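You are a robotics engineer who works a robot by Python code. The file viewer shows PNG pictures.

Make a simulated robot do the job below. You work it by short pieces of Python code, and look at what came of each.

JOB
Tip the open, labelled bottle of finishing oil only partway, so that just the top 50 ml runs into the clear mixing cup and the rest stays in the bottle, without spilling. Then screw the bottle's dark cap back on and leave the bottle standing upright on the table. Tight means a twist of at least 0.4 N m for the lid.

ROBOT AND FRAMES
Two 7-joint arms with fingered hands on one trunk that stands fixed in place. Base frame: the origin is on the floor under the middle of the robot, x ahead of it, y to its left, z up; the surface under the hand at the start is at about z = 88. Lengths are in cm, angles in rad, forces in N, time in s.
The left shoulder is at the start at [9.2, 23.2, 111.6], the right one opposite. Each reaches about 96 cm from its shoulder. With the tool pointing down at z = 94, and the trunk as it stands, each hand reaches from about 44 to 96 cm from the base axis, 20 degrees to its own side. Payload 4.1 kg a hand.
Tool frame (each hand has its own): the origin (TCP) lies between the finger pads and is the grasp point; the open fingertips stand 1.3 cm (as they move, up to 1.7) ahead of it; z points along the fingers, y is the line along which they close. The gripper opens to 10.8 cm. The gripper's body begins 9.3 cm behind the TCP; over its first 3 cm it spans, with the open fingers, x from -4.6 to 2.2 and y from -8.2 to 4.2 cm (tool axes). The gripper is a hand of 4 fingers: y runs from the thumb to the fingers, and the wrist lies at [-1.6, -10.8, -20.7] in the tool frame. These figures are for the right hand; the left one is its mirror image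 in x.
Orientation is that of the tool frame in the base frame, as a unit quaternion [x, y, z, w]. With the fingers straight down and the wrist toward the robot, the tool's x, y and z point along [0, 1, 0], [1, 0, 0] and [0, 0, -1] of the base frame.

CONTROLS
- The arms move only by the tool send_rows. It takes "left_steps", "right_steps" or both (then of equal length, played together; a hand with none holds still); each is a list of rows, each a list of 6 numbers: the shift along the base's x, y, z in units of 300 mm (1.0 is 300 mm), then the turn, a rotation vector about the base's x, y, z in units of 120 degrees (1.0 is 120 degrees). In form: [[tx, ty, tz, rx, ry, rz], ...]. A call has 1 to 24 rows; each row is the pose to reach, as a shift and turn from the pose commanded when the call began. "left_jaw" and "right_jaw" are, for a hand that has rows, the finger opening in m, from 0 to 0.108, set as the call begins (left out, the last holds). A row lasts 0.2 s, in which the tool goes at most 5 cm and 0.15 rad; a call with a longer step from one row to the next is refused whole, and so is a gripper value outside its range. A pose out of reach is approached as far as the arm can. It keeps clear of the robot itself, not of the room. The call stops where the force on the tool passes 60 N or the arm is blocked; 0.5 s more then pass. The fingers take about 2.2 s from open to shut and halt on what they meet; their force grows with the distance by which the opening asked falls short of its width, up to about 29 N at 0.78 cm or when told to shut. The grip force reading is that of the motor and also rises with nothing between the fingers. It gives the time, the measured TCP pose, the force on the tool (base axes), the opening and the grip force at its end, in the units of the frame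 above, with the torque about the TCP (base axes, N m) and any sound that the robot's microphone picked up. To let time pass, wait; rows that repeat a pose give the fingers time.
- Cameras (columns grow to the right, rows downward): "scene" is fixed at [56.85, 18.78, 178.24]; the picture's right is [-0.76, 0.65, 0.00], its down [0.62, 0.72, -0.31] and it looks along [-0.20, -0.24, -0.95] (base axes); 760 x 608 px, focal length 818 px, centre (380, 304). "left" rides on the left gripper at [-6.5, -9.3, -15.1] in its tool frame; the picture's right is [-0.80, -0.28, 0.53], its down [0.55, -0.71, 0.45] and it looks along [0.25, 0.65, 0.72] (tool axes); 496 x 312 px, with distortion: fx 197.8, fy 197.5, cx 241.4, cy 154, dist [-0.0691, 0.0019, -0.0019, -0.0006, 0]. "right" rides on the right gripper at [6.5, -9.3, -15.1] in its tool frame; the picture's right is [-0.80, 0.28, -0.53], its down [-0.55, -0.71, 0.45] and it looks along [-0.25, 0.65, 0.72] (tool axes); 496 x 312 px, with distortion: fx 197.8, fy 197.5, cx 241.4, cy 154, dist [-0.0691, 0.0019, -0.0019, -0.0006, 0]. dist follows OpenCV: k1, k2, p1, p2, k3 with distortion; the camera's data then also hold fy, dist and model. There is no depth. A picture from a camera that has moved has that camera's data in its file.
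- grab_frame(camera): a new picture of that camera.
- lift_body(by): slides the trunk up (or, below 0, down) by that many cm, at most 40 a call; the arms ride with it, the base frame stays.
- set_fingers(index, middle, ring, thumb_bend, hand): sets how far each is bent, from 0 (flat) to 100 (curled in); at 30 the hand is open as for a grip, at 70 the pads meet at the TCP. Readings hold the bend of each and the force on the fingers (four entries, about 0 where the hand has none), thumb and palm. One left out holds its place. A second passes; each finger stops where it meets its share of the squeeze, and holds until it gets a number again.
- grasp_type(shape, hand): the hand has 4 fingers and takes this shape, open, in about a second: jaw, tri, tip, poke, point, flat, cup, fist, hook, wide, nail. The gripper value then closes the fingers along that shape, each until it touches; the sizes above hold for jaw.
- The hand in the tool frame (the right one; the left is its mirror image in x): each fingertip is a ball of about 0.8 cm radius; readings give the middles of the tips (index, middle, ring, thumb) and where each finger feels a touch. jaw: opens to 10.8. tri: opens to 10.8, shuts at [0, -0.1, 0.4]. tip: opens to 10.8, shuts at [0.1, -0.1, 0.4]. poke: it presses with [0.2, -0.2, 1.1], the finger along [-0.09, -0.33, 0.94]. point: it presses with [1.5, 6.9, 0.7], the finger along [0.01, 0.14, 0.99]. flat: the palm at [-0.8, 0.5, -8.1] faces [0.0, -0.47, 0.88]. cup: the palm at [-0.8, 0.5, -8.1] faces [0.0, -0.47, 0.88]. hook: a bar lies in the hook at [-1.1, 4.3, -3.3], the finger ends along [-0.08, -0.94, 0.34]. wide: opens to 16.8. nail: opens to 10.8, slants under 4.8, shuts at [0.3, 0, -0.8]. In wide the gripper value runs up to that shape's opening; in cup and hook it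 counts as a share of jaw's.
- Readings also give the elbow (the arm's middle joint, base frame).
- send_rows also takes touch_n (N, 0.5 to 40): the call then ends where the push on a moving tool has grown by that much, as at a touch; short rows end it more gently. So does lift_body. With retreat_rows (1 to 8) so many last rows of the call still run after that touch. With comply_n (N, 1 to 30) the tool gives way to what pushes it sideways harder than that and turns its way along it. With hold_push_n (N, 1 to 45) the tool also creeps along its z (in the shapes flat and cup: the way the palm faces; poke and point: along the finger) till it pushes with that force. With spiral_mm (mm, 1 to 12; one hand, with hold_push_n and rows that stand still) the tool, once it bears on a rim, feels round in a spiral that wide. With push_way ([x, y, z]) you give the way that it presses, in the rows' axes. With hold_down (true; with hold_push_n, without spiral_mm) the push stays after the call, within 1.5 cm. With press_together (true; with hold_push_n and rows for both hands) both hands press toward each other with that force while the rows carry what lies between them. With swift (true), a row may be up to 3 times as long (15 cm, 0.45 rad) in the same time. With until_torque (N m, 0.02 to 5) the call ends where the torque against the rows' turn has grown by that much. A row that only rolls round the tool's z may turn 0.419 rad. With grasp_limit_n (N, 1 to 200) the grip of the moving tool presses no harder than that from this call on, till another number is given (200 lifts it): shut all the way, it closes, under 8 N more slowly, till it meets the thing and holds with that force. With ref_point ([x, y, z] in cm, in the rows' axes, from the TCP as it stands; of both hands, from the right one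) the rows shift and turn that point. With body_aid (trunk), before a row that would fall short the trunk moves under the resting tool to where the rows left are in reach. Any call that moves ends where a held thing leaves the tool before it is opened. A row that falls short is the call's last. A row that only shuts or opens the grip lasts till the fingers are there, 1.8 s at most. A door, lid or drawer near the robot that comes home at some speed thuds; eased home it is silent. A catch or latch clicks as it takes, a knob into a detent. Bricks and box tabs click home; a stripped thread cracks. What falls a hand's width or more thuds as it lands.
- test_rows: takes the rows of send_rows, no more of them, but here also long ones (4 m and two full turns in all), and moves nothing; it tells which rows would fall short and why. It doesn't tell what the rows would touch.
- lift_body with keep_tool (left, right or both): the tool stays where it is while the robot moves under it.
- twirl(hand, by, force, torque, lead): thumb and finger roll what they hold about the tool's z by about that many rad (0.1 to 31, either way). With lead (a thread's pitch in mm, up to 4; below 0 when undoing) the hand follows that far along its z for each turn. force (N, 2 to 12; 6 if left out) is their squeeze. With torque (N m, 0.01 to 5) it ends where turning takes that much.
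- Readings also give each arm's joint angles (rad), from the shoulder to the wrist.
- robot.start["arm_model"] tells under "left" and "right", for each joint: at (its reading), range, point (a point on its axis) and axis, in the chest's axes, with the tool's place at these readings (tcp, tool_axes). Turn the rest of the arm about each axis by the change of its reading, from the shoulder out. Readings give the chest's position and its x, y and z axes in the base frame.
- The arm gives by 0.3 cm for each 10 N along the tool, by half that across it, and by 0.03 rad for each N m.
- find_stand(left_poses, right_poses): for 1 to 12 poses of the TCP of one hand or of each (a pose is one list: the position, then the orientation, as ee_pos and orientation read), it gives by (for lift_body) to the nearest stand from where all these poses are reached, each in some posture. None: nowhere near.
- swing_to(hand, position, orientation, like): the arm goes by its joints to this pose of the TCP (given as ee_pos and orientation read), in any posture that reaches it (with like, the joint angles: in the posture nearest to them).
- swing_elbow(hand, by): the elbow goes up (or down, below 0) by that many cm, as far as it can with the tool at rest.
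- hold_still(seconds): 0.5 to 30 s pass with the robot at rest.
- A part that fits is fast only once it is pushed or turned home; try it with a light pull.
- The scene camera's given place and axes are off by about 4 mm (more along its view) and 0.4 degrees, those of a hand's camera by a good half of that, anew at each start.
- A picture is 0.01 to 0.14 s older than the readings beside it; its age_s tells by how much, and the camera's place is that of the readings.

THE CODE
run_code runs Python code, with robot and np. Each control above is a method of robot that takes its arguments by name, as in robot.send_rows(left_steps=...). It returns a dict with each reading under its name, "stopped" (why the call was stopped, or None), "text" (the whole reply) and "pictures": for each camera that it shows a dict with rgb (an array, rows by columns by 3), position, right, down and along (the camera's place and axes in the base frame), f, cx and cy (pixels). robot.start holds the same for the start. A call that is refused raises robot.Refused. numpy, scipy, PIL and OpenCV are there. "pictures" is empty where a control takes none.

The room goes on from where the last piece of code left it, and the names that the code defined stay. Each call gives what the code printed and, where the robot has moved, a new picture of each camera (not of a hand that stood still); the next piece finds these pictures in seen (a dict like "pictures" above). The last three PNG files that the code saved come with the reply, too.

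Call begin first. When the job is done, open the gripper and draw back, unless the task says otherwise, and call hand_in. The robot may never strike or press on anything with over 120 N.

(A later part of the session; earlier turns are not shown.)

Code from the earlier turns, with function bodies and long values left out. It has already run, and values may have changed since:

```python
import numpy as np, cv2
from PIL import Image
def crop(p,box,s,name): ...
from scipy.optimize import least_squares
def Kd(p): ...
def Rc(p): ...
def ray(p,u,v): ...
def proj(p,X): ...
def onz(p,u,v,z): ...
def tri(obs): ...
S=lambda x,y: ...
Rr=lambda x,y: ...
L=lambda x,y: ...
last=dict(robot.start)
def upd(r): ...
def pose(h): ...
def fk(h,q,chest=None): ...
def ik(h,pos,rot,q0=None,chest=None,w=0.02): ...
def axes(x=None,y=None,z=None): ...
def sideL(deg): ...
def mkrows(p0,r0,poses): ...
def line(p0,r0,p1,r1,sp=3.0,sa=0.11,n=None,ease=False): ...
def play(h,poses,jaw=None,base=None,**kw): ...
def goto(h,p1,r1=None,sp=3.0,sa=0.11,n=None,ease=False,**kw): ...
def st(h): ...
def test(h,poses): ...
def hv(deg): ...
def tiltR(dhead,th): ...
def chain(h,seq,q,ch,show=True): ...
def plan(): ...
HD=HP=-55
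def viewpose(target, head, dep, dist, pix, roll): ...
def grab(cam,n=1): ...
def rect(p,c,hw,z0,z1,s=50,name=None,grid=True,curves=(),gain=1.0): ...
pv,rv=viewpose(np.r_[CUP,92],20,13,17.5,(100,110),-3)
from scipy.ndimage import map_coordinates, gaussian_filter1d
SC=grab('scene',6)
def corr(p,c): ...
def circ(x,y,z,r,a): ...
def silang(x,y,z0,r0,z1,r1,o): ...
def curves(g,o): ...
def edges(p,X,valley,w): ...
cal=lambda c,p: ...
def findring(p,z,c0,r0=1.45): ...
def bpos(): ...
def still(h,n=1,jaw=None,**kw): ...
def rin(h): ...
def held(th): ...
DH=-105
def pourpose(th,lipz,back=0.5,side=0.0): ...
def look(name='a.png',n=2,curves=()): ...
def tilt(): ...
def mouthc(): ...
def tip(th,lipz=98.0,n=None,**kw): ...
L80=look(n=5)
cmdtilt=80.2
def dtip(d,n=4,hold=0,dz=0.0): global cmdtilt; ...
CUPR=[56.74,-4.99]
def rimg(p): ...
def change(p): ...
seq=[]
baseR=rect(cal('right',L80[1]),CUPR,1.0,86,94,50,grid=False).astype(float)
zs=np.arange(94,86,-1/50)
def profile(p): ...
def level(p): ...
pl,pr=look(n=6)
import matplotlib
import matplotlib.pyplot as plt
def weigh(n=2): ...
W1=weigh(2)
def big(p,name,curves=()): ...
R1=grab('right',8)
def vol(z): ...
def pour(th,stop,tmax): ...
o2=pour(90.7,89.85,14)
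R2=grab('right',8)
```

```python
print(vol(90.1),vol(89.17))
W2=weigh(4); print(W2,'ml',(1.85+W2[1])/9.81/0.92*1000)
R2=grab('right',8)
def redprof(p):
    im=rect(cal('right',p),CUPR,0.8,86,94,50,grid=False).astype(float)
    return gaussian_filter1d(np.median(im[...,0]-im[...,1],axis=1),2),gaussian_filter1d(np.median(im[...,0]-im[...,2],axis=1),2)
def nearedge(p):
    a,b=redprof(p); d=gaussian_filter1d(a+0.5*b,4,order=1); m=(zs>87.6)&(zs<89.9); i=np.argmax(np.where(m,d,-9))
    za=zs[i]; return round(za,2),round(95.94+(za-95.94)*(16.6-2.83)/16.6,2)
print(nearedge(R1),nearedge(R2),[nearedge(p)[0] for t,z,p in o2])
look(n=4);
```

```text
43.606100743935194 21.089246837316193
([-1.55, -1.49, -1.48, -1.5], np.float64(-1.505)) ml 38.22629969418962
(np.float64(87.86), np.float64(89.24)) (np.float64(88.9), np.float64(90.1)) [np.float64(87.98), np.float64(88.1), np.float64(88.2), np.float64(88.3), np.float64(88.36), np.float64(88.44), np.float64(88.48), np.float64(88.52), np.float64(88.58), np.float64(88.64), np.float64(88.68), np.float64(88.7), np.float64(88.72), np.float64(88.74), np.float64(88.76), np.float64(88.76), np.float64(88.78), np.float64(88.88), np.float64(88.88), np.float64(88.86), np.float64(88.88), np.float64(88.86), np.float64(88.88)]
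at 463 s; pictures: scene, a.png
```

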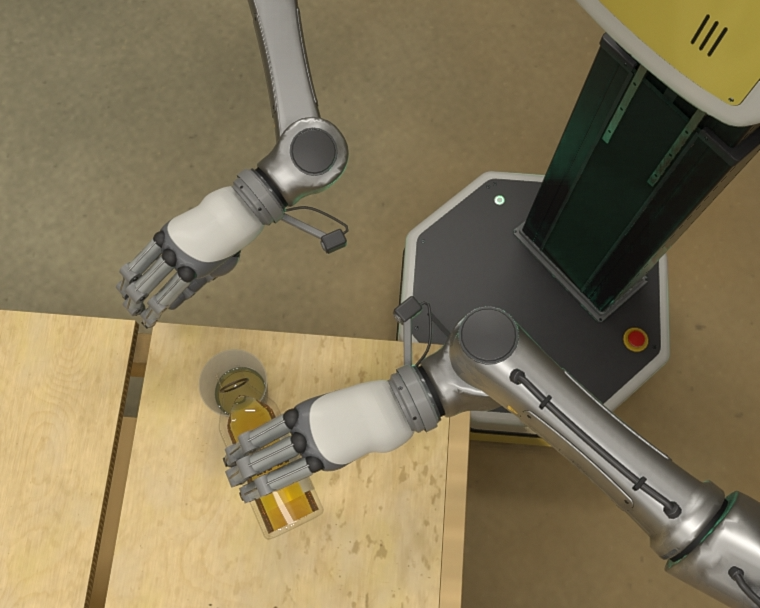

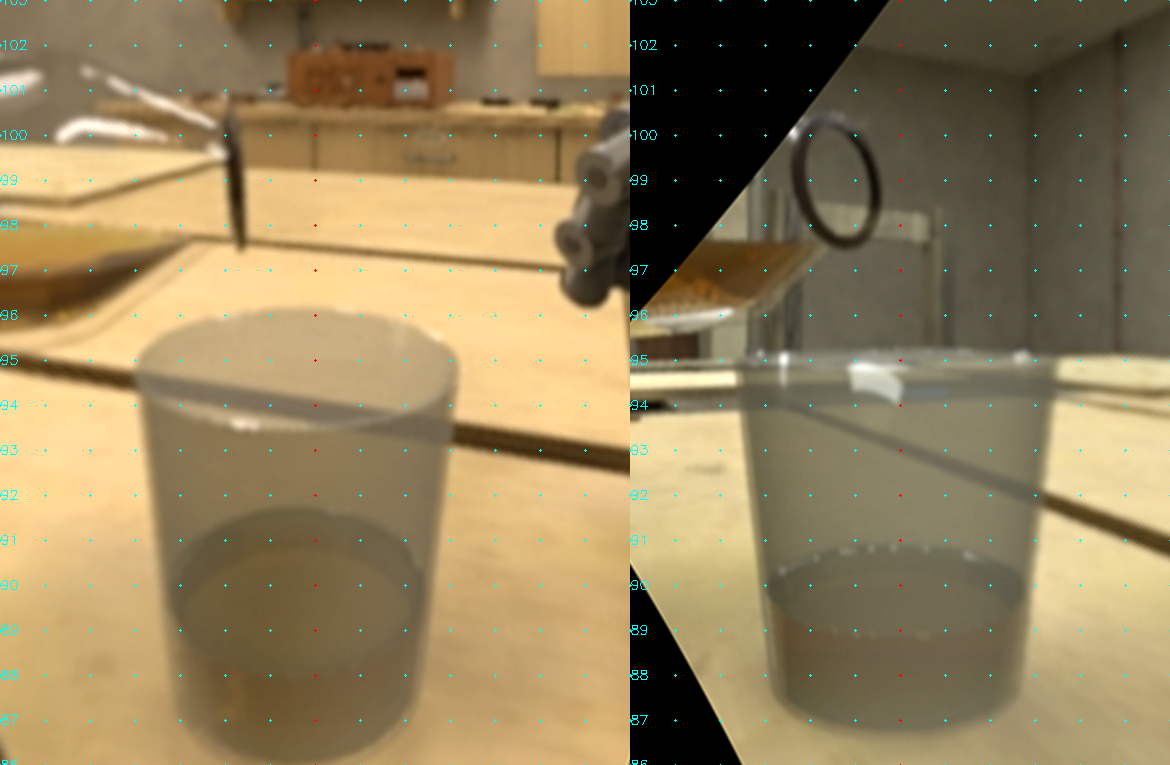

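```python
def pour(th,stop,tmax):
    dtip(th-cmdtilt,8,0); t0=last['clock']; out=[]
    try:
        while last['clock']-t0<tmax:
            r=upd(robot.hold_still(seconds=0.5)); p=grab('right',1); z=nearedge(p)[0]; out.append((last['clock'],z,p))
            if z>=stop and len(out)>1 and out[-2][1]>stop-0.15: break
    finally:
        dtip(-4.5,3,3)
    print([(round(t-t0,1),float(z)) for t,z,p in out]); return out
o3=pour(91.6,89.24,13)
r=upd(robot.hold_still(seconds=4))
Image.fromarray(np.hstack([rect(cal('right',o3[i][2]),CUPR,4,86,100,40,gain=1.3) for i in np.linspace(1,len(o3)-1,4).astype(int)])).save('b.png')
R3=grab('right',8); big(R3,'a.png'); print(nearedge(R3),vol(nearedge(R3)[1]))
W3=weigh(4); print(W3,'ml',(1.85+W3[1])/9.81/0.92*1000)
```

```text
[(0.6, 88.88), (1.3, 88.92), (1.9, 88.98), (2.8, 89.04), (3.4, 89.1), (4.1, 89.14), (4.7, 89.16), (5.4, 89.18), (6.0, 89.22), (6.7, 89.24)]
(np.float64(89.4), np.float64(90.51)) 54.07091970661031
([-1.36, -1.39, -1.35, -1.37], np.float64(-1.3675)) ml 53.46141913752605
at 597 s; pictures: scene, b.png, a.png
```

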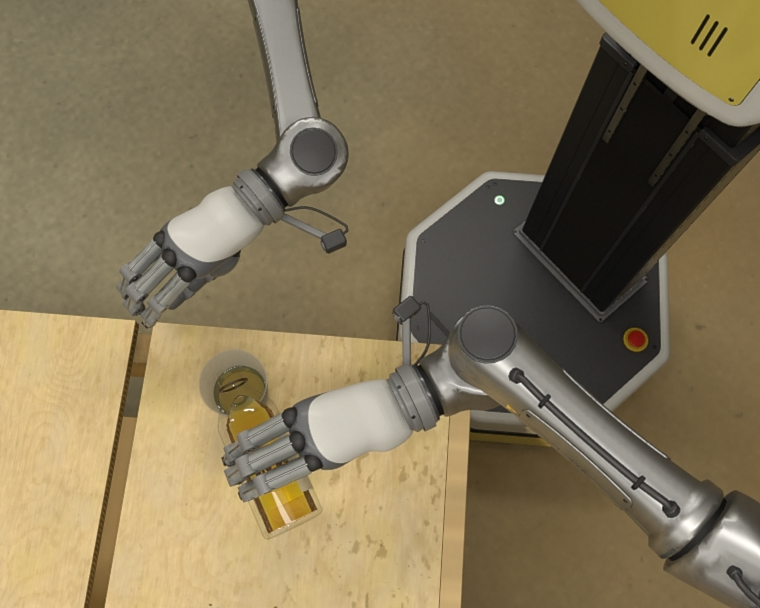

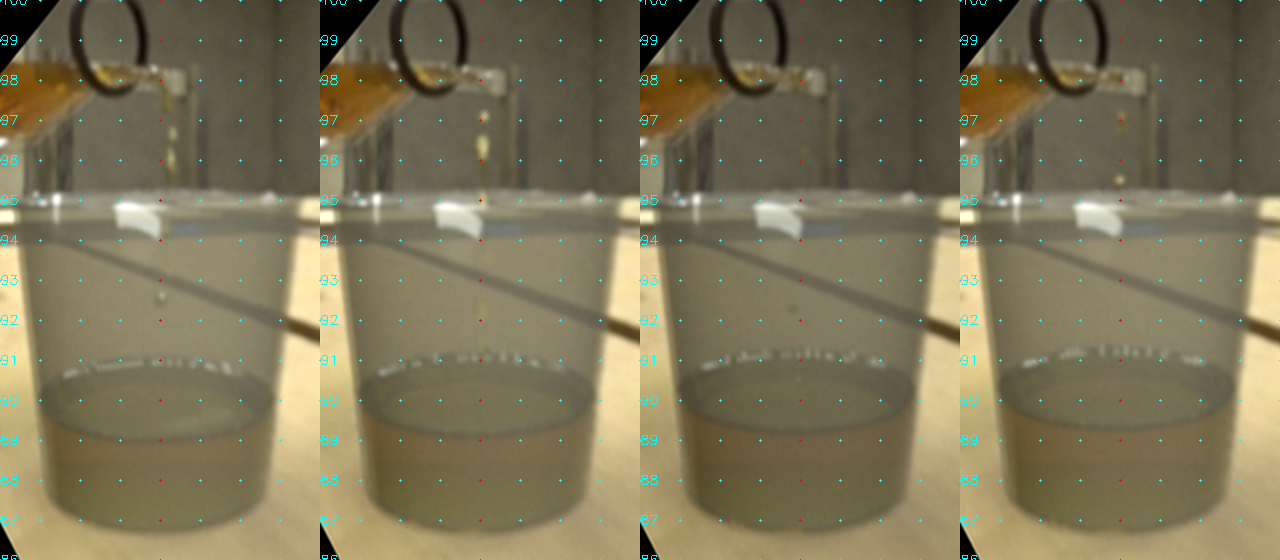

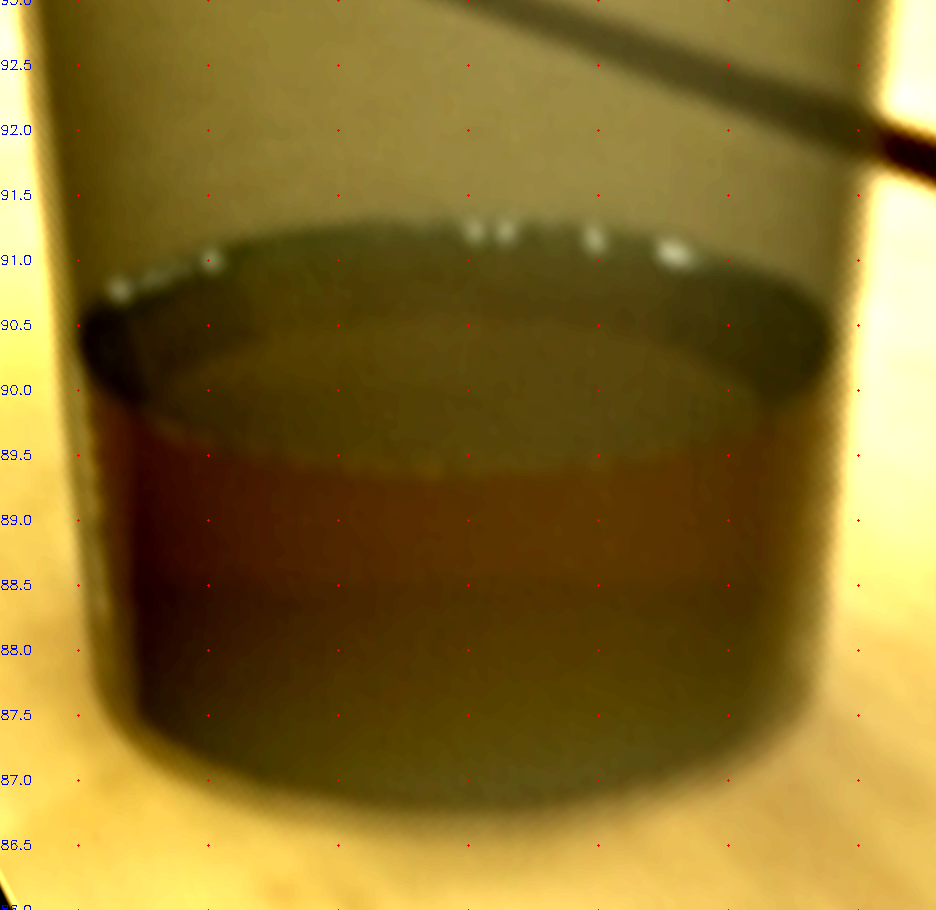

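```python
for th,lz,bk in ((78,98.3,0),(68,100,0),(55,103.5,0.5)):
    r=goto('left',*pourpose(th,lz,bk),sp=0.6,sa=0.025,ease=True)
r=upd(robot.hold_still(seconds=2))
r=goto('left',*pourpose(20,110,6),sp=1.0,sa=0.05,ease=True)
BN=np.array([49.2,13.0]); off=np.array([0.36,-0.30])
r=goto('left',np.r_[BN+off,100.0],sideL(HD),sp=1.0,sa=0.05,ease=True)
W4=weigh(2); print(W4); st('left')
crop(grab('scene',4),(170,320,490,560),3.5,'a.png')
```

```text
([-1.43, -1.35], np.float64(-1.3900000000000001))
left {'ee_pos': [49.65, 12.72, 99.97], 'orientation': [0.323, 0.63, -0.327, 0.626], 'wrist_force': [-0.4, -0.1, -1.9], 'ft_torque': [-0.03, -0.04, 0.03], 'opening': 4.88, 'gripper_force': 20.0, 'shape': 'jaw', 'bend': [52.0, 52.0, 51.0, 55.0], 'finger forces': [11.3, 6.2, 3.3, 0.1, 19.7, 0.1], 'fingertips': [[-0.9, 3.16, 0.4], [1.01, 3.21, 0.48], [2.62, 3.32, -0.03], [0.31, -3.43, 0.24]], 'joint angles': [0.075, 0.852, -0.93, 2.203, 2.044, 0.775, 0.091], 'elbow': [11.89, 51.09, 110.1], 'mean force': [-0.01, 0.01, -1.35], 'touch': [[-0.93, 2.71, 0.22], [1.0, 2.61, 0.3], [2.64, 2.81, -0.11], [0.29, -3.21, -0.2]]} t 677.5
at 678 s; pictures: scene, left, a.png
```

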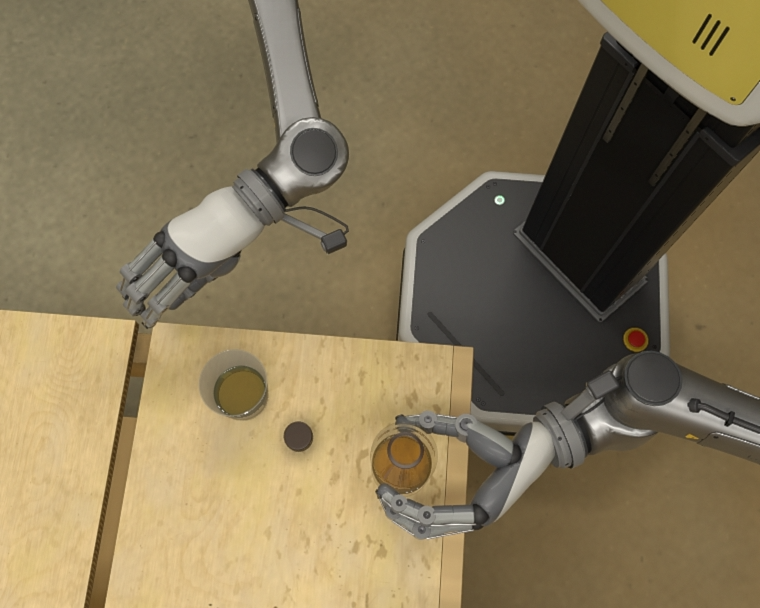

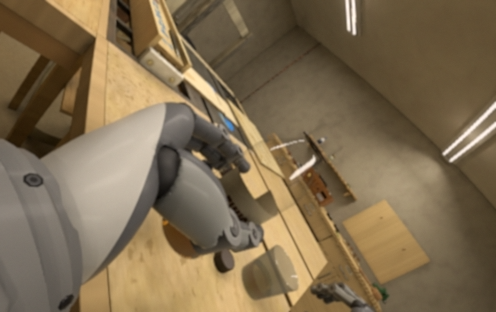

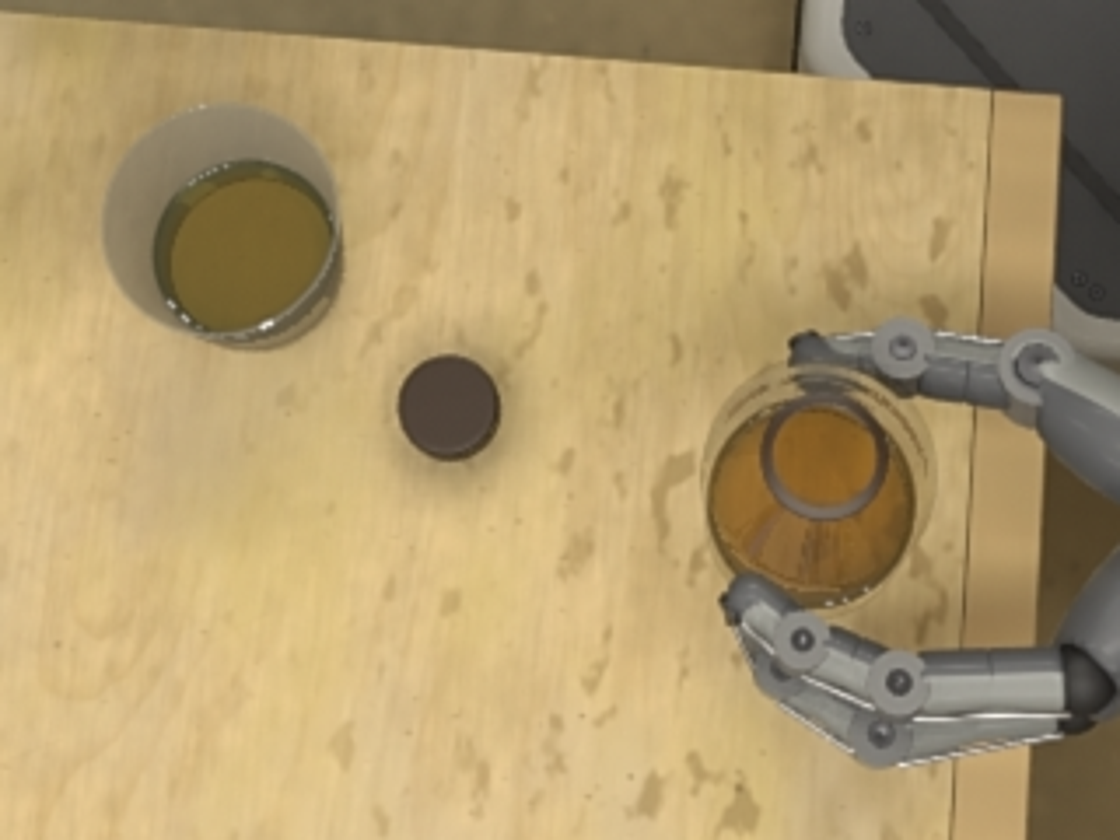

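```python
r=goto('left',np.r_[BN+off,96.3],sideL(HD),sp=0.6,ease=True)
r=upd(robot.send_rows(left_steps=[[0,0,-0.1*i/30,0,0,0] for i in range(1,17)],touch_n=2)); print(r['stopped'],last['left_ee_pos'])
r=upd(robot.hold_still(seconds=2)); print(r['left_mean force'],r['left_ft_torque'])
print(findring(cal('scene',grab('scene',3)),103.1,BN))
```

```text
stopped in row 13 (left hand): the force on the tool changed by as much as was asked; the commanded pose now lies on the row's line, as far along as the tool got [49.48, 12.68, 95.49]
[0.02, -0.17, -0.46] [0.03, 0.04, 0.01]
[49.057 13.08   1.517]
at 685 s; pictures: scene, left
```

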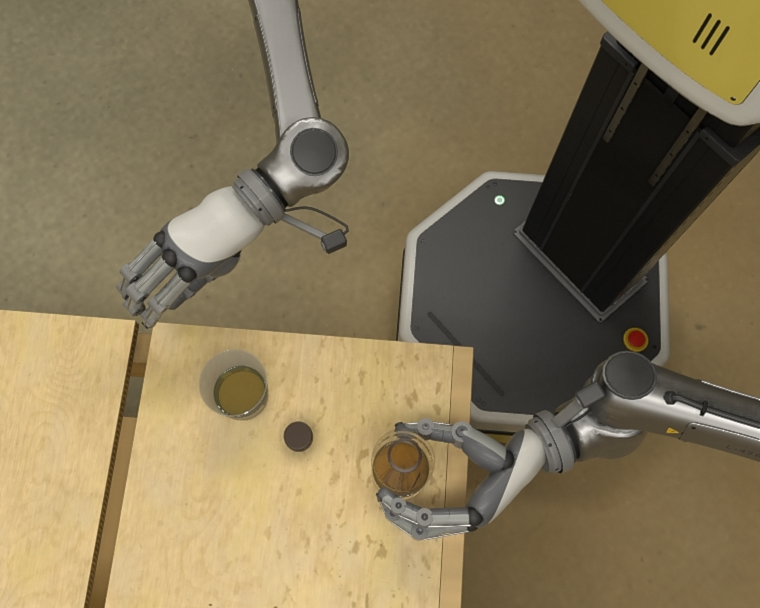

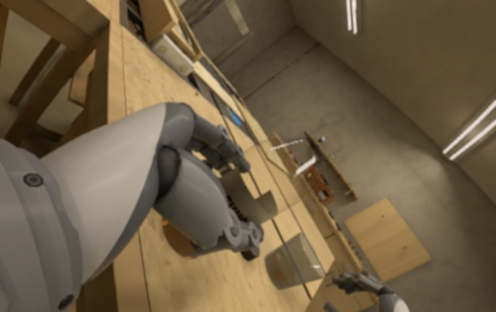

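```python
r=upd(robot.send_rows(left_steps=[[0,0,-0.06/30,0,0,0]]*2))
r=still('left',4,0.07); bfree=findring(cal('scene',grab('scene',3)),103.1,BN); print('free',bfree)
r=still('left',6,0.0,grasp_limit_n=5); print(findring(cal('scene',grab('scene',3)),103.1,BN))
r=still('left',6,0.0,grasp_limit_n=20); print(findring(cal('scene',grab('scene',3)),103.1,BN))
r=upd(robot.hold_still(seconds=2)); st('left')
r=goto('right',pv+[0,-2,8],rv,sp=1.5)
r=goto('right',pv+[2,-7,22],rv,sp=2.5,jaw=0.06); st('right')
def down(head): return axes(y=hv(head),z=[0,0,-1])
CAP=np.array([54.8,2.9])
for head in (0,30,60,90,120):
    for nm,p in (('cap',np.r_[CAP,89.5]),('bot',np.r_[BN,104.5])):
        for s in ([1.2,1.06,-1.24,2.0,-2.0,1.26,-1.5],[0.9,1.0,-1.0,2.0,1.0,-1.2,1.2]):
            q,e=ik('right',p,down(head),s); print(head,nm,q.round(2),round(e,2),fk('right',q)[2][3].round(0),end=' | ')
        print()
```

```text
free [49.099 12.986  1.529]
[49.021 12.973  1.53 ]
[48.984 13.003  1.52 ]
left {'ee_pos': [49.61, 12.7, 95.52], 'orientation': [0.325, 0.626, -0.326, 0.629], 'wrist_force': [0.0, -0.6, 0.4], 'ft_torque': [-0.03, 0.03, 0.0], 'opening': 4.9, 'gripper_force': 20.2, 'shape': 'jaw', 'bend': [53.0, 52.0, 52.0, 53.0], 'finger forces': [11.4, 6.1, 2.5, 0.1, 19.7, 0.0], 'fingertips': [[-0.94, 3.09, 0.38], [0.91, 3.13, 0.45], [2.7, 3.26, -0.01], [0.42, -3.63, 0.29]], 'joint angles': [0.045, 0.778, -0.962, 2.056, 1.852, 0.744, 0.236], 'elbow': [10.52, 48.81, 108.15], 'mean force': [-0.14, -0.19, 0.08], 'touch': [[-0.82, 2.59, 0.29], [0.88, 2.61, 0.3], [2.75, 2.67, -0.04], [0.33, -3.25, -0.04]]} t 693.6
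right {'ee_pos': [59.95, -24.34, 115.44], 'orientation': [0.626, 0.666, 0.241, 0.326], 'wrist_force': [0.0, -0.2, -1.1], 'ft_torque': [0.0, -0.01, 0.0], 'opening': 5.93, 'gripper_force': 0.1, 'shape': 'jaw', 'bend': [48.0, 48.0, 48.0, 48.0], 'finger forces': [0.0, 0.1, 0.1, 0.0, 0.0, 0.0], 'fingertips': [[0.89, 3.71, 0.36], [-0.99, 3.7, 0.36], [-2.72, 3.75, -0.01], [-0.43, -3.74, 0.34]], 'joint angles': [0.41, 1.04, -0.946, 2.278, -0.585, -1.183, 1.443], 'elbow': [21.28, -54.73, 118.46], 'mean force': [-0.14, 0.1, -0.06]} t 697.1
0 cap [ 1.15  0.42 -1.51  1.64 -2.63  1.32 -1.46] 0.0 [ 44. -29. 124.] | 0 cap [ 0.79  0.38 -1.42  1.78  0.17 -1.48  1.63] 0.0 [ 36. -32. 112.] | 
0 bot [ 1.45  0.25 -1.42  1.75 -2.35  1.6  -1.34] 0.0 [ 47. -20. 133.] | 0 bot [ 1.09  0.2  -1.39  1.98  0.45 -1.87  1.81] 0.0 [ 43. -22. 120.] | 
30 cap [ 1.17  0.54 -1.55  1.66 -2.56  0.91 -1.93] 0.0 [ 44. -34. 126.] | 30 cap [ 0.77  0.5  -1.39  1.82  0.25 -1.11  1.14] 0.0 [ 36. -36. 113.] | 
30 bot [ 1.42  0.4  -1.42  1.82 -2.35  1.24 -1.81] 0.0 [ 47. -25. 134.] | 30 bot [ 1.07  0.34 -1.38  2.06  0.46 -1.5   1.35] 0.0 [ 43. -27. 120.] | 
60 cap [ 1.53  0.46 -2.05  1.52 -2.32  0.23 -2.12] 0.0 [ 47. -27. 137.] | 60 cap [ 0.87  0.58 -1.41  1.8   0.62 -0.78  0.55] 0.0 [ 38. -38. 117.] | 
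60 bot [ 1.4   0.49 -1.45  1.74 -2.09  0.84 -2.48] 0.0 [ 47. -29. 134.] | 60 bot [ 1.09  0.45 -1.35  2.05  0.68 -1.13  0.82] 0.0 [ 43. -31. 123.] | 
90 cap [ 1.66  0.31 -2.26  1.42 -2.86 -0.23 -1.78] 0.0 [ 47. -21. 140.] | 90 cap [ 0.91  0.55 -1.29  1.69  1.25 -0.81 -0.37] 0.0 [ 39. -37. 118.] | 
90 bot [ 2.06  0.23 -2.18  1.67 -2.74 -0.14 -1.53] 0.0 [ 43. -13. 154.] | 90 bot [ 1.13  0.47 -1.27  1.95  1.15 -0.97  0.09] 0.0 [ 44. -31. 124.] | 
120 cap [ 1.68  0.16 -2.39  1.16 -2.86 -0.7  -2.08] 0.0 [ 47. -15. 139.] | 120 cap [ 0.88  0.39 -1.04  1.46  1.51 -1.25 -1.1 ] 0.0 [ 39. -31. 115.] | 
120 bot [ 2.04  0.17 -2.21  1.46 -2.86 -0.59 -1.81] 0.0 [ 43. -11. 152.] | 120 bot [ 1.07  0.34 -1.04  1.74  1.52 -1.28 -0.65] 0.0 [ 43. -27. 121.] |
at 697 s; pictures: scene, right
```

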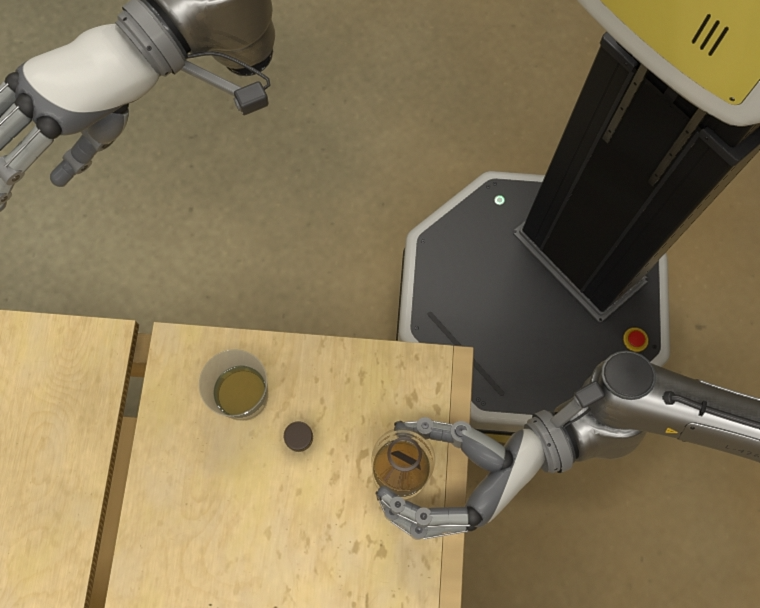

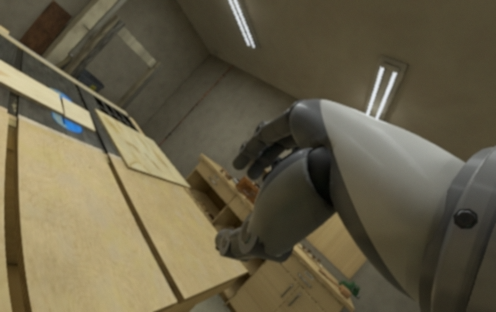

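```python
r=upd(robot.grasp_type(shape='tri',hand='right')); st('right')
H=30
p0,r0=pose('right'); path=line(p0,r0,np.array([58,-14,113.]),down(H),n=12)+line(np.array([58,-14,113.]),down(H),np.r_[CAP,108],down(H),n=8)
test('right',path)
r=play('right',path,jaw=0.048); r=still('right',3); st('right')
crop(grab('scene',4),(130,230,490,560),3,'a.png')
VC=[grab('right',6)]; crop(VC[0],(100,60,400,312),3.5,'b.png')
```

```text
right {'ee_pos': [59.93, -24.34, 115.4], 'orientation': [0.626, 0.666, 0.241, 0.326], 'wrist_force': [-0.8, -0.1, -0.3], 'ft_torque': [0.03, 0.01, -0.01], 'opening': 10.5, 'gripper_force': 0.1, 'shape': 'tri', 'bend': [31.0, 30.0, 94.0, 31.0], 'finger forces': [0.0, 0.0, 0.1, 0.0, 0.1, 0.0], 'fingertips': [[0.87, 6.15, 0.44], [-1.06, 6.05, 0.42], [-2.73, -0.83, -5.89], [-0.66, -6.13, 0.25]], 'joint angles': [0.41, 1.04, -0.946, 2.276, -0.586, -1.185, 1.443], 'elbow': [21.28, -54.73, 118.46], 'mean force': [-0.14, 0.1, -0.06]} t 698.0
every row is in reach
right fingertips at the last pose, as now bent (base frame): [[59.5, 6.7, 107.6], [60.5, 5.1, 107.6], [55.4, 0.1, 113.8], [49.8, -0.8, 107.8]]
right {'ee_pos': [54.72, 2.78, 108.11], 'orientation': [0.5, 0.866, 0.0, 0.0], 'wrist_force': [0.2, -0.1, -0.5], 'ft_torque': [0.0, -0.02, -0.02], 'opening': 4.75, 'gripper_force': 0.1, 'shape': 'tri', 'bend': [52.0, 52.0, 95.0, 52.0], 'finger forces': [0.1, 0.0, 0.0, 0.0, 0.0, 0.1], 'fingertips': [[0.92, 3.13, 0.46], [-1.02, 3.22, 0.33], [-2.69, -0.82, -6.02], [-0.32, -3.25, 0.31]], 'joint angles': [1.047, 0.618, -1.253, 2.175, 0.574, -1.405, 1.201], 'elbow': [41.68, -37.46, 123.62], 'mean force': [-0.13, 0.17, 0.08]} t 704.5
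at 705 s; pictures: scene, right, a.png, b.png
```

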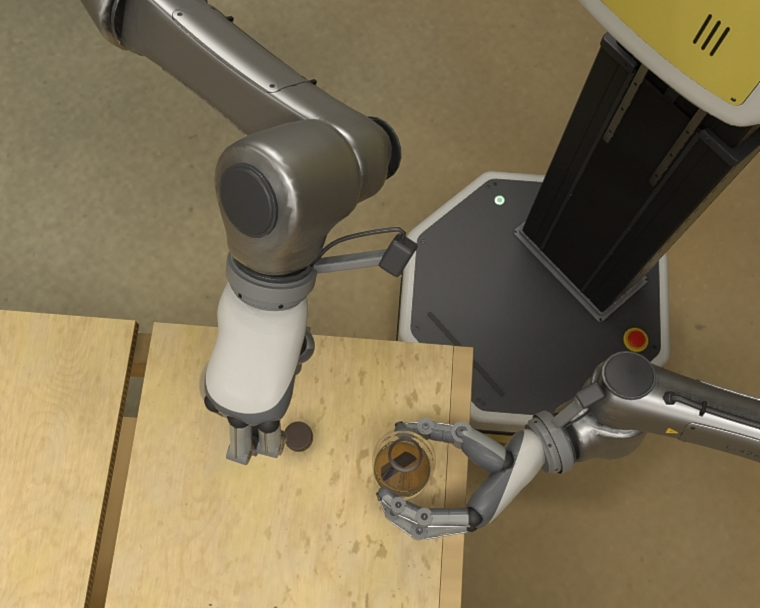

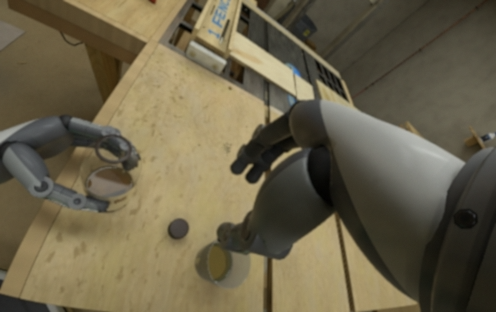

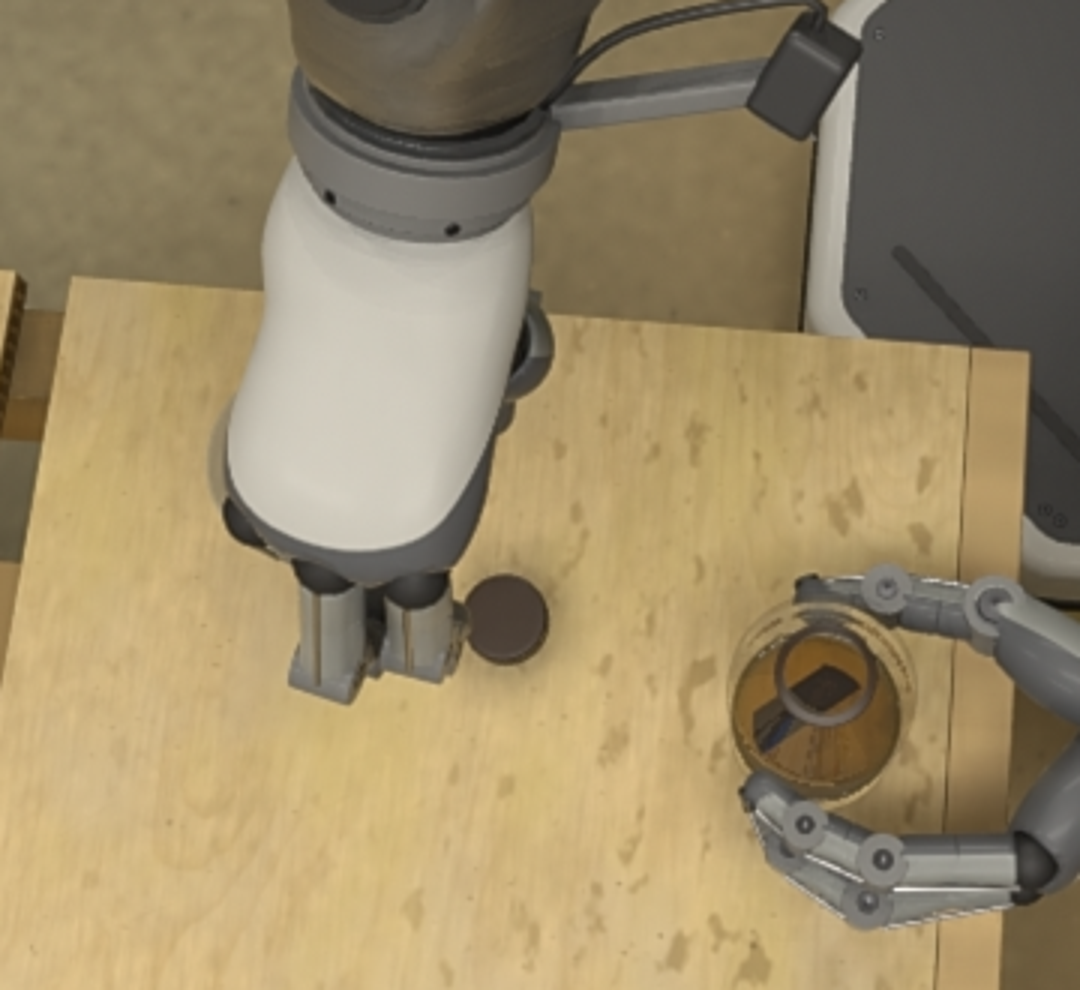

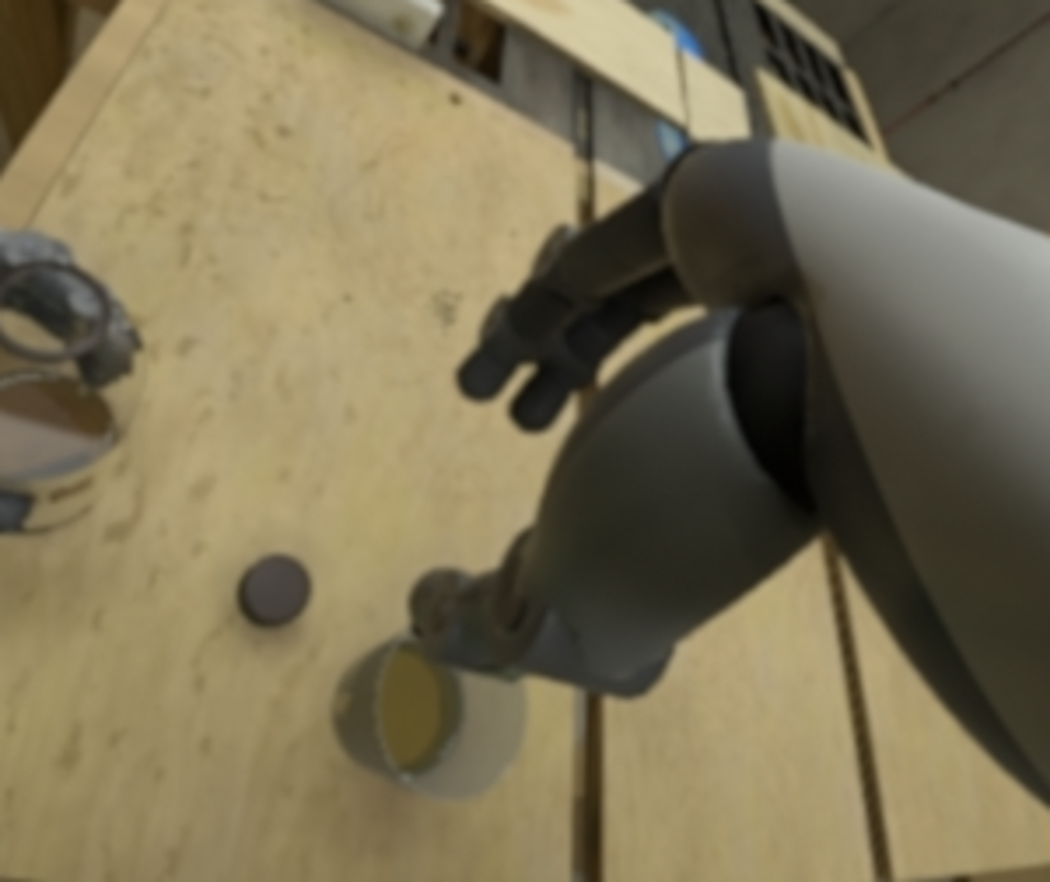

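```python
r=upd(robot.grasp_type(shape='jaw',hand='right'))
H=27
r=goto('right',np.r_[CAP,106],down(H),jaw=0.05); r=still('right',4)
r=goto('right',np.r_[CAP,98.5],down(H),sp=1.0,touch_n=3); st('right')
def fitcap(p,c0,zt=88.15,h=1.45,rr=1.55):
    c=np.array(c0,float)
    def cv(c):
        a0,da=silang(c[0],c[1],zt,rr,zt+h,rr,p['position'])
        return [circ(c[0],c[1],zt,rr,a0+np.linspace(-da,da,14)*.9),circ(c[0],c[1],zt+h,rr,a0+np.pi+np.linspace(-1,1,16)*(np.pi-da)*.9)]
    for w in (6,4,2.5):
        E=[edges(p,X,False,w) for X in cv(c)]
        c=least_squares(lambda c:np.concatenate([((proj(p,X)-t)*n).sum(1)[ok] for X,(t,n,ok) in zip(cv(c),E)]),c,loss='soft_l1',f_scale=.5).x
    return c
VC.append(grab('right',6))
for p in VC: print(fitcap(p,CAP),fitcap(cal('right',p),CAP))
print(fitcap(SC,CAP),fitcap(cal('scene',SC),CAP))
def overlay(p,box,s,name,sets):
    im=np.array(Image.fromarray(p['rgb']).crop(box).resize((int((box[2]-box[0])*s),int((box[3]-box[1])*s)),Image.BICUBIC)); im=(255*(im/255.)**.7).astype(np.uint8)
    for uv,col in sets:
        for u,v in uv: cv2.circle(im,(int(round((u+.5-box[0])*s)),int(round((v+.5-box[1])*s))),2,col,-1)
    Image.fromarray(im).save(name)
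def tips(h): p,r_=pose(h); return p+r_.apply(last[h+'_fingertips'])
p=VC[-1]; A=np.linspace(0,6.28,24)
overlay(p,(130,110,330,290),5,'a.png',[(proj(p,tips('right')),(255,0,0)),(proj(cal('right',p),tips('right')),(0,255,0)),(proj(p,circ(*CAP,89.6,1.55,A)),(255,0,0)),(proj(cal('right',p),circ(*CAP,89.6,1.55,A)),(0,255,0))])
```

```text
right {'ee_pos': [54.83, 2.88, 98.32], 'orientation': [0.523, 0.852, -0.001, 0.0], 'wrist_force': [-0.9, -0.7, 0.9], 'ft_torque': [0.0, 0.0, 0.0], 'opening': 5.0, 'gripper_force': 0.0, 'shape': 'jaw', 'bend': [52.0, 52.0, 51.0, 51.0], 'finger forces': [0.0, 0.0, 0.0, 0.0, 0.0, 0.1], 'fingertips': [[0.87, 3.23, 0.45], [-0.97, 3.3, 0.41], [-2.79, 3.5, 0.0], [-0.24, -3.24, 0.35]], 'joint angles': [0.906, 0.555, -1.358, 2.021, 0.367, -1.299, 1.232], 'elbow': [39.03, -36.88, 118.18], 'mean force': [-0.22, 0.07, -0.27]} t 710.9
[54.488  2.753] [54.884  2.825]
[54.628  2.666] [54.993  2.785]
[54.644  2.387] [54.992  2.722]
at 711 s; pictures: scene, right, a.png
```

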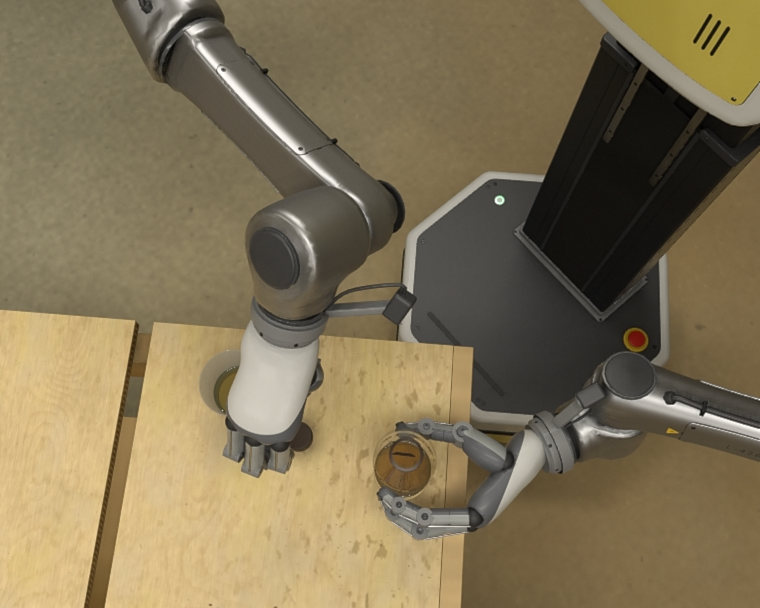

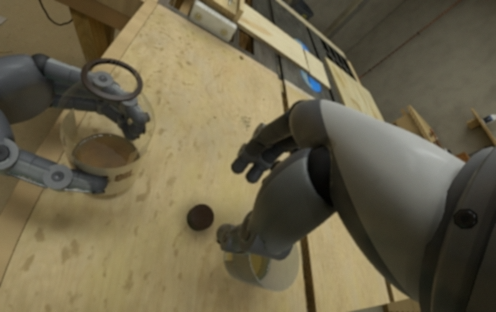

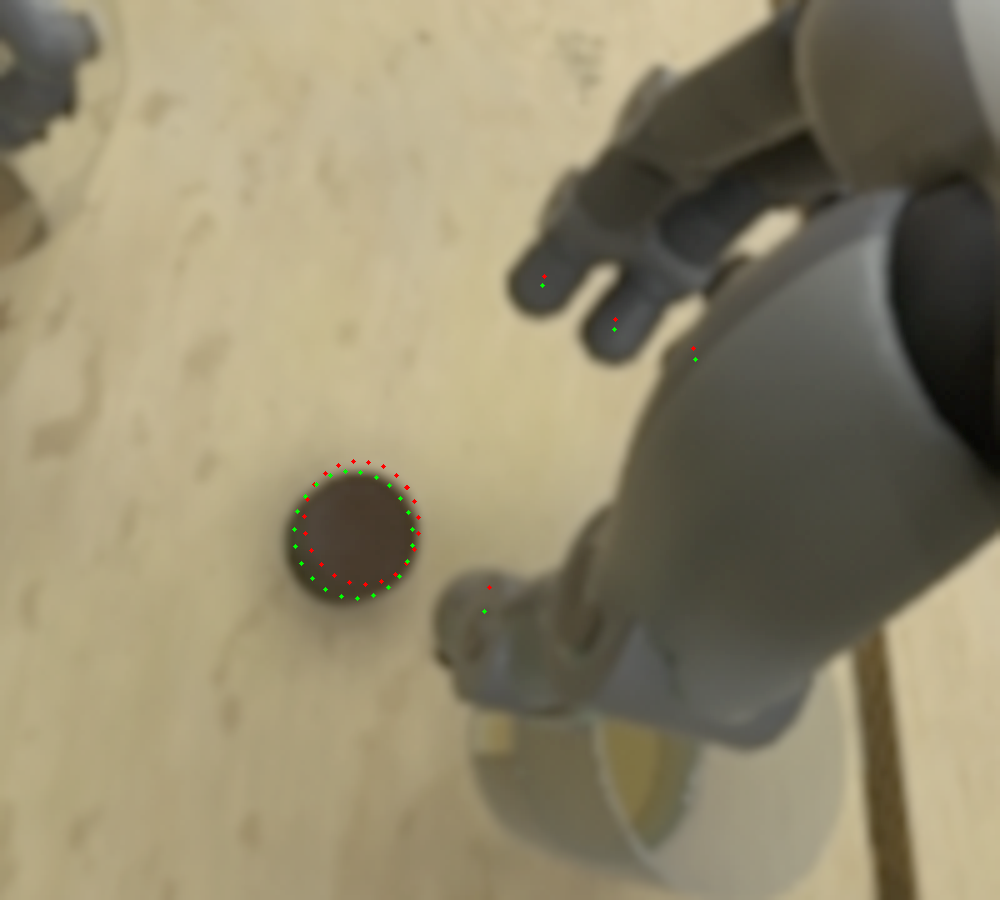

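```python
CAP=np.array([54.97,2.77])
r=goto('right',np.r_[CAP,94],down(H),sp=0.6,touch_n=2.5)
if not r['stopped']: r=goto('right',np.r_[CAP,90.3],down(H),sp=0.4,touch_n=2.5)
st('right')
p=grab('right',6); q=cal('right',p); print(fitcap(q,CAP))
overlay(p,(150,110,350,312),4.5,'a.png',[(proj(q,tips('right')),(0,255,0)),(proj(q,circ(*CAP,89.6,1.55,A)),(0,255,0))])
crop(grab('left',6),(200,200,380,312),6,'b.png')
```

```text
right {'ee_pos': [54.86, 2.67, 90.44], 'orientation': [0.519, 0.855, 0.002, 0.001], 'wrist_force': [0.8, -0.2, 0.6], 'ft_torque': [-0.03, 0.04, 0.01], 'opening': 5.0, 'gripper_force': 0.0, 'shape': 'jaw', 'bend': [52.0, 52.0, 51.0, 51.0], 'finger forces': [0.0, 0.0, 0.0, 0.1, 0.0, 0.0], 'fingertips': [[0.87, 3.23, 0.45], [-0.97, 3.3, 0.41], [-2.79, 3.5, 0.0], [-0.24, -3.24, 0.35]], 'joint angles': [0.81, 0.517, -1.431, 1.857, 0.232, -1.14, 1.239], 'elbow': [36.22, -36.24, 114.23], 'mean force': [-0.22, 0.07, -0.27]} t 715.7
[55.103  2.909]
at 716 s; pictures: scene, right, a.png, b.png
```

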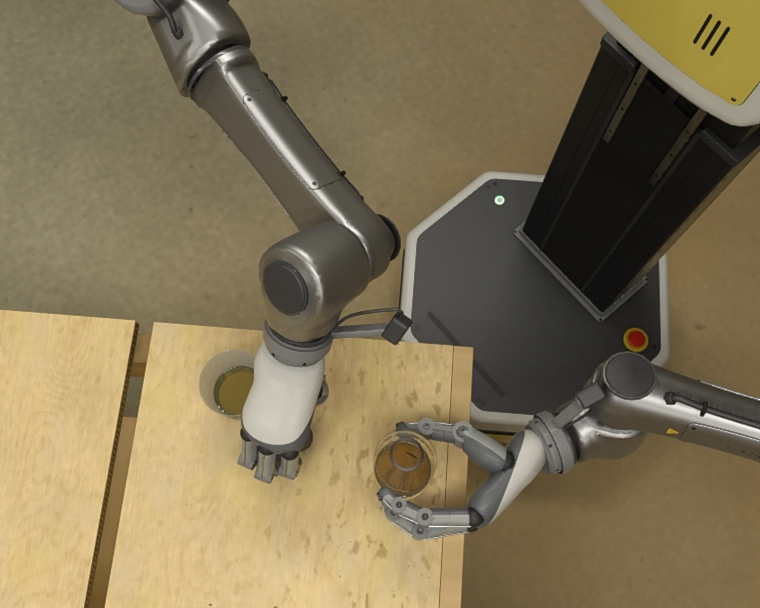

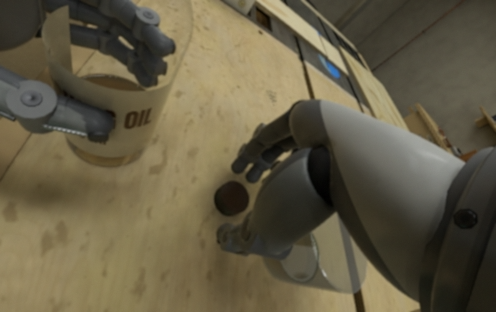

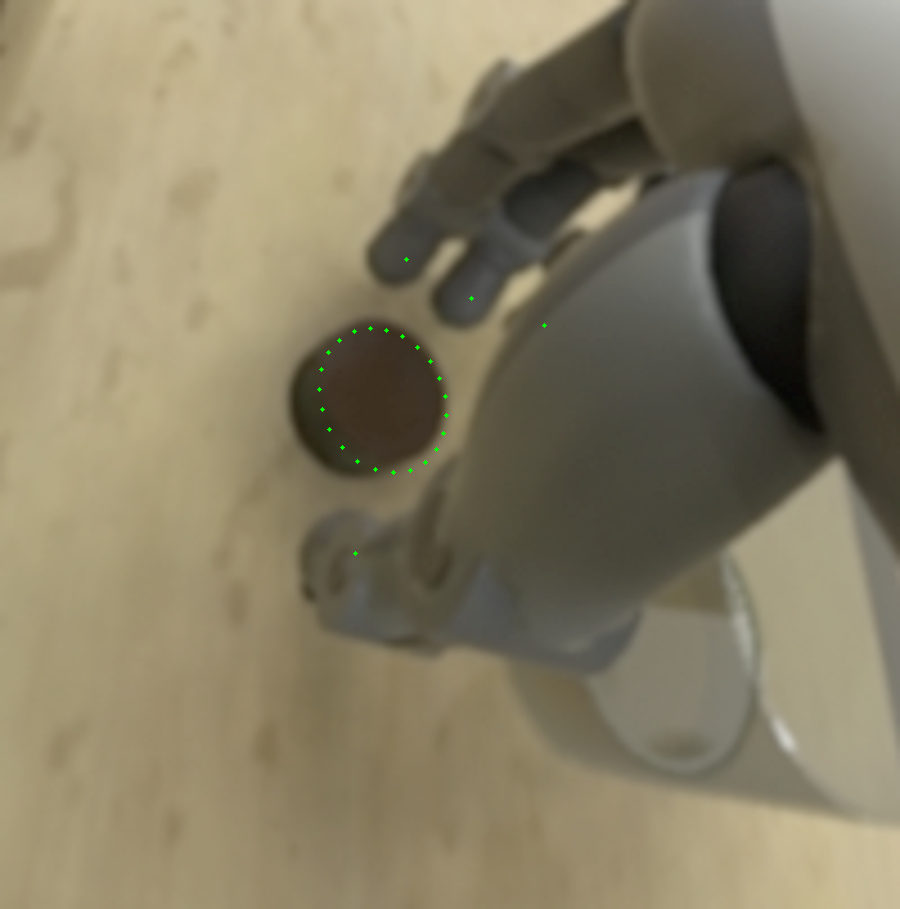

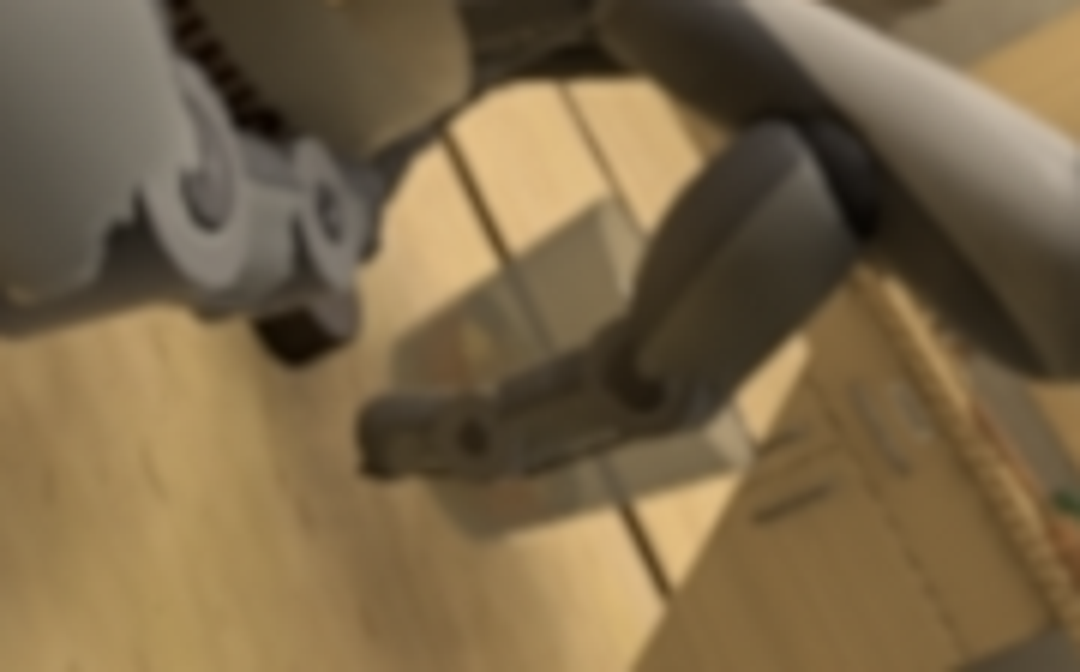

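```python
def rel(h,d,n=3,rv=(0,0,0),hold=0,jaw=None,**kw):
    s=np.r_[np.arange(1,n+1)/n,np.ones(hold)]
    a={h+'_steps':[[*(np.array(d)*t/30),*(np.array(rv)*t/np.radians(120))] for t in s]}
    if jaw is not None: a[h+'_jaw']=jaw
    r=upd(robot.send_rows(**a,**kw))
    if r['stopped']: print('STOPPED',r['stopped'])
    return r
rel('right',[0.15,0.15,0],2)
r=rel('right',[0,0,-1.5],15,touch_n=2); print(last['right_ee_pos'],last['right_finger forces'],r.get('right_touch'))
r=rel('right',[0,0,0.15],2,hold=2); print(last['right_ee_pos'],last['right_finger forces'])
r=still('right',6,0.0,grasp_limit_n=5); print(r['right_opening'],r['right_finger forces'],r['right_fingertips'],r.get('right_touch'))
r=still('right',6,0.0,grasp_limit_n=12); st('right')
p=grab('right',6); q=cal('right',p)
overlay(p,(150,110,350,312),4.5,'a.png',[(proj(q,tips('right')),(0,255,0)),(proj(q,circ(*pose('right')[0][:2],89.6,1.55,A)),(0,255,0))])
```

```text
STOPPED stopped in row 13 (right hand): the force on the tool changed by as much as was asked; the commanded pose now lies on the row's line, as far along as the tool got
[55.14, 2.92, 89.38] [0.0, 0.1, 0.0, 0.1, 0.1, 0.0] None
[55.02, 2.83, 89.48] [0.0, 0.1, 0.1, 0.0, 0.0, 0.0]
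2.28 [2.7, 1.9, 0.0, 0.0, 4.5, 0.0] [[0.9, 1.7, 0.37], [-1.07, 1.78, 0.41], [-2.8, 1.25, 0.01], [-0.19, -2.46, 0.16]] [[0.68, 1.18, 0.43], [-0.62, 1.28, 0.4], None, [-0.11, -1.67, 0.32]]
right {'ee_pos': [55.03, 2.83, 89.5], 'orientation': [0.519, 0.855, 0.002, 0.001], 'wrist_force': [0.6, 0.1, 0.9], 'ft_torque': [0.02, -0.05, 0.0], 'opening': 2.11, 'gripper_force': 12.3, 'shape': 'jaw', 'bend': [63.0, 62.0, 68.0, 59.0], 'finger forces': [7.2, 4.5, 0.1, 0.2, 10.8, 0.0], 'fingertips': [[0.86, 1.65, 0.44], [-1.05, 1.78, 0.45], [-2.77, 1.17, 0.01], [-0.11, -2.29, 0.32]], 'joint angles': [0.799, 0.504, -1.431, 1.826, 0.223, -1.119, 1.232], 'elbow': [35.97, -35.84, 113.78], 'mean force': [0.13, -0.17, 0.43], 'touch': [[0.64, 1.19, 0.38], [-0.73, 1.3, 0.46], None, [-0.12, -1.74, 0.25]]} t 725.6
at 726 s; pictures: scene, right, a.png
```

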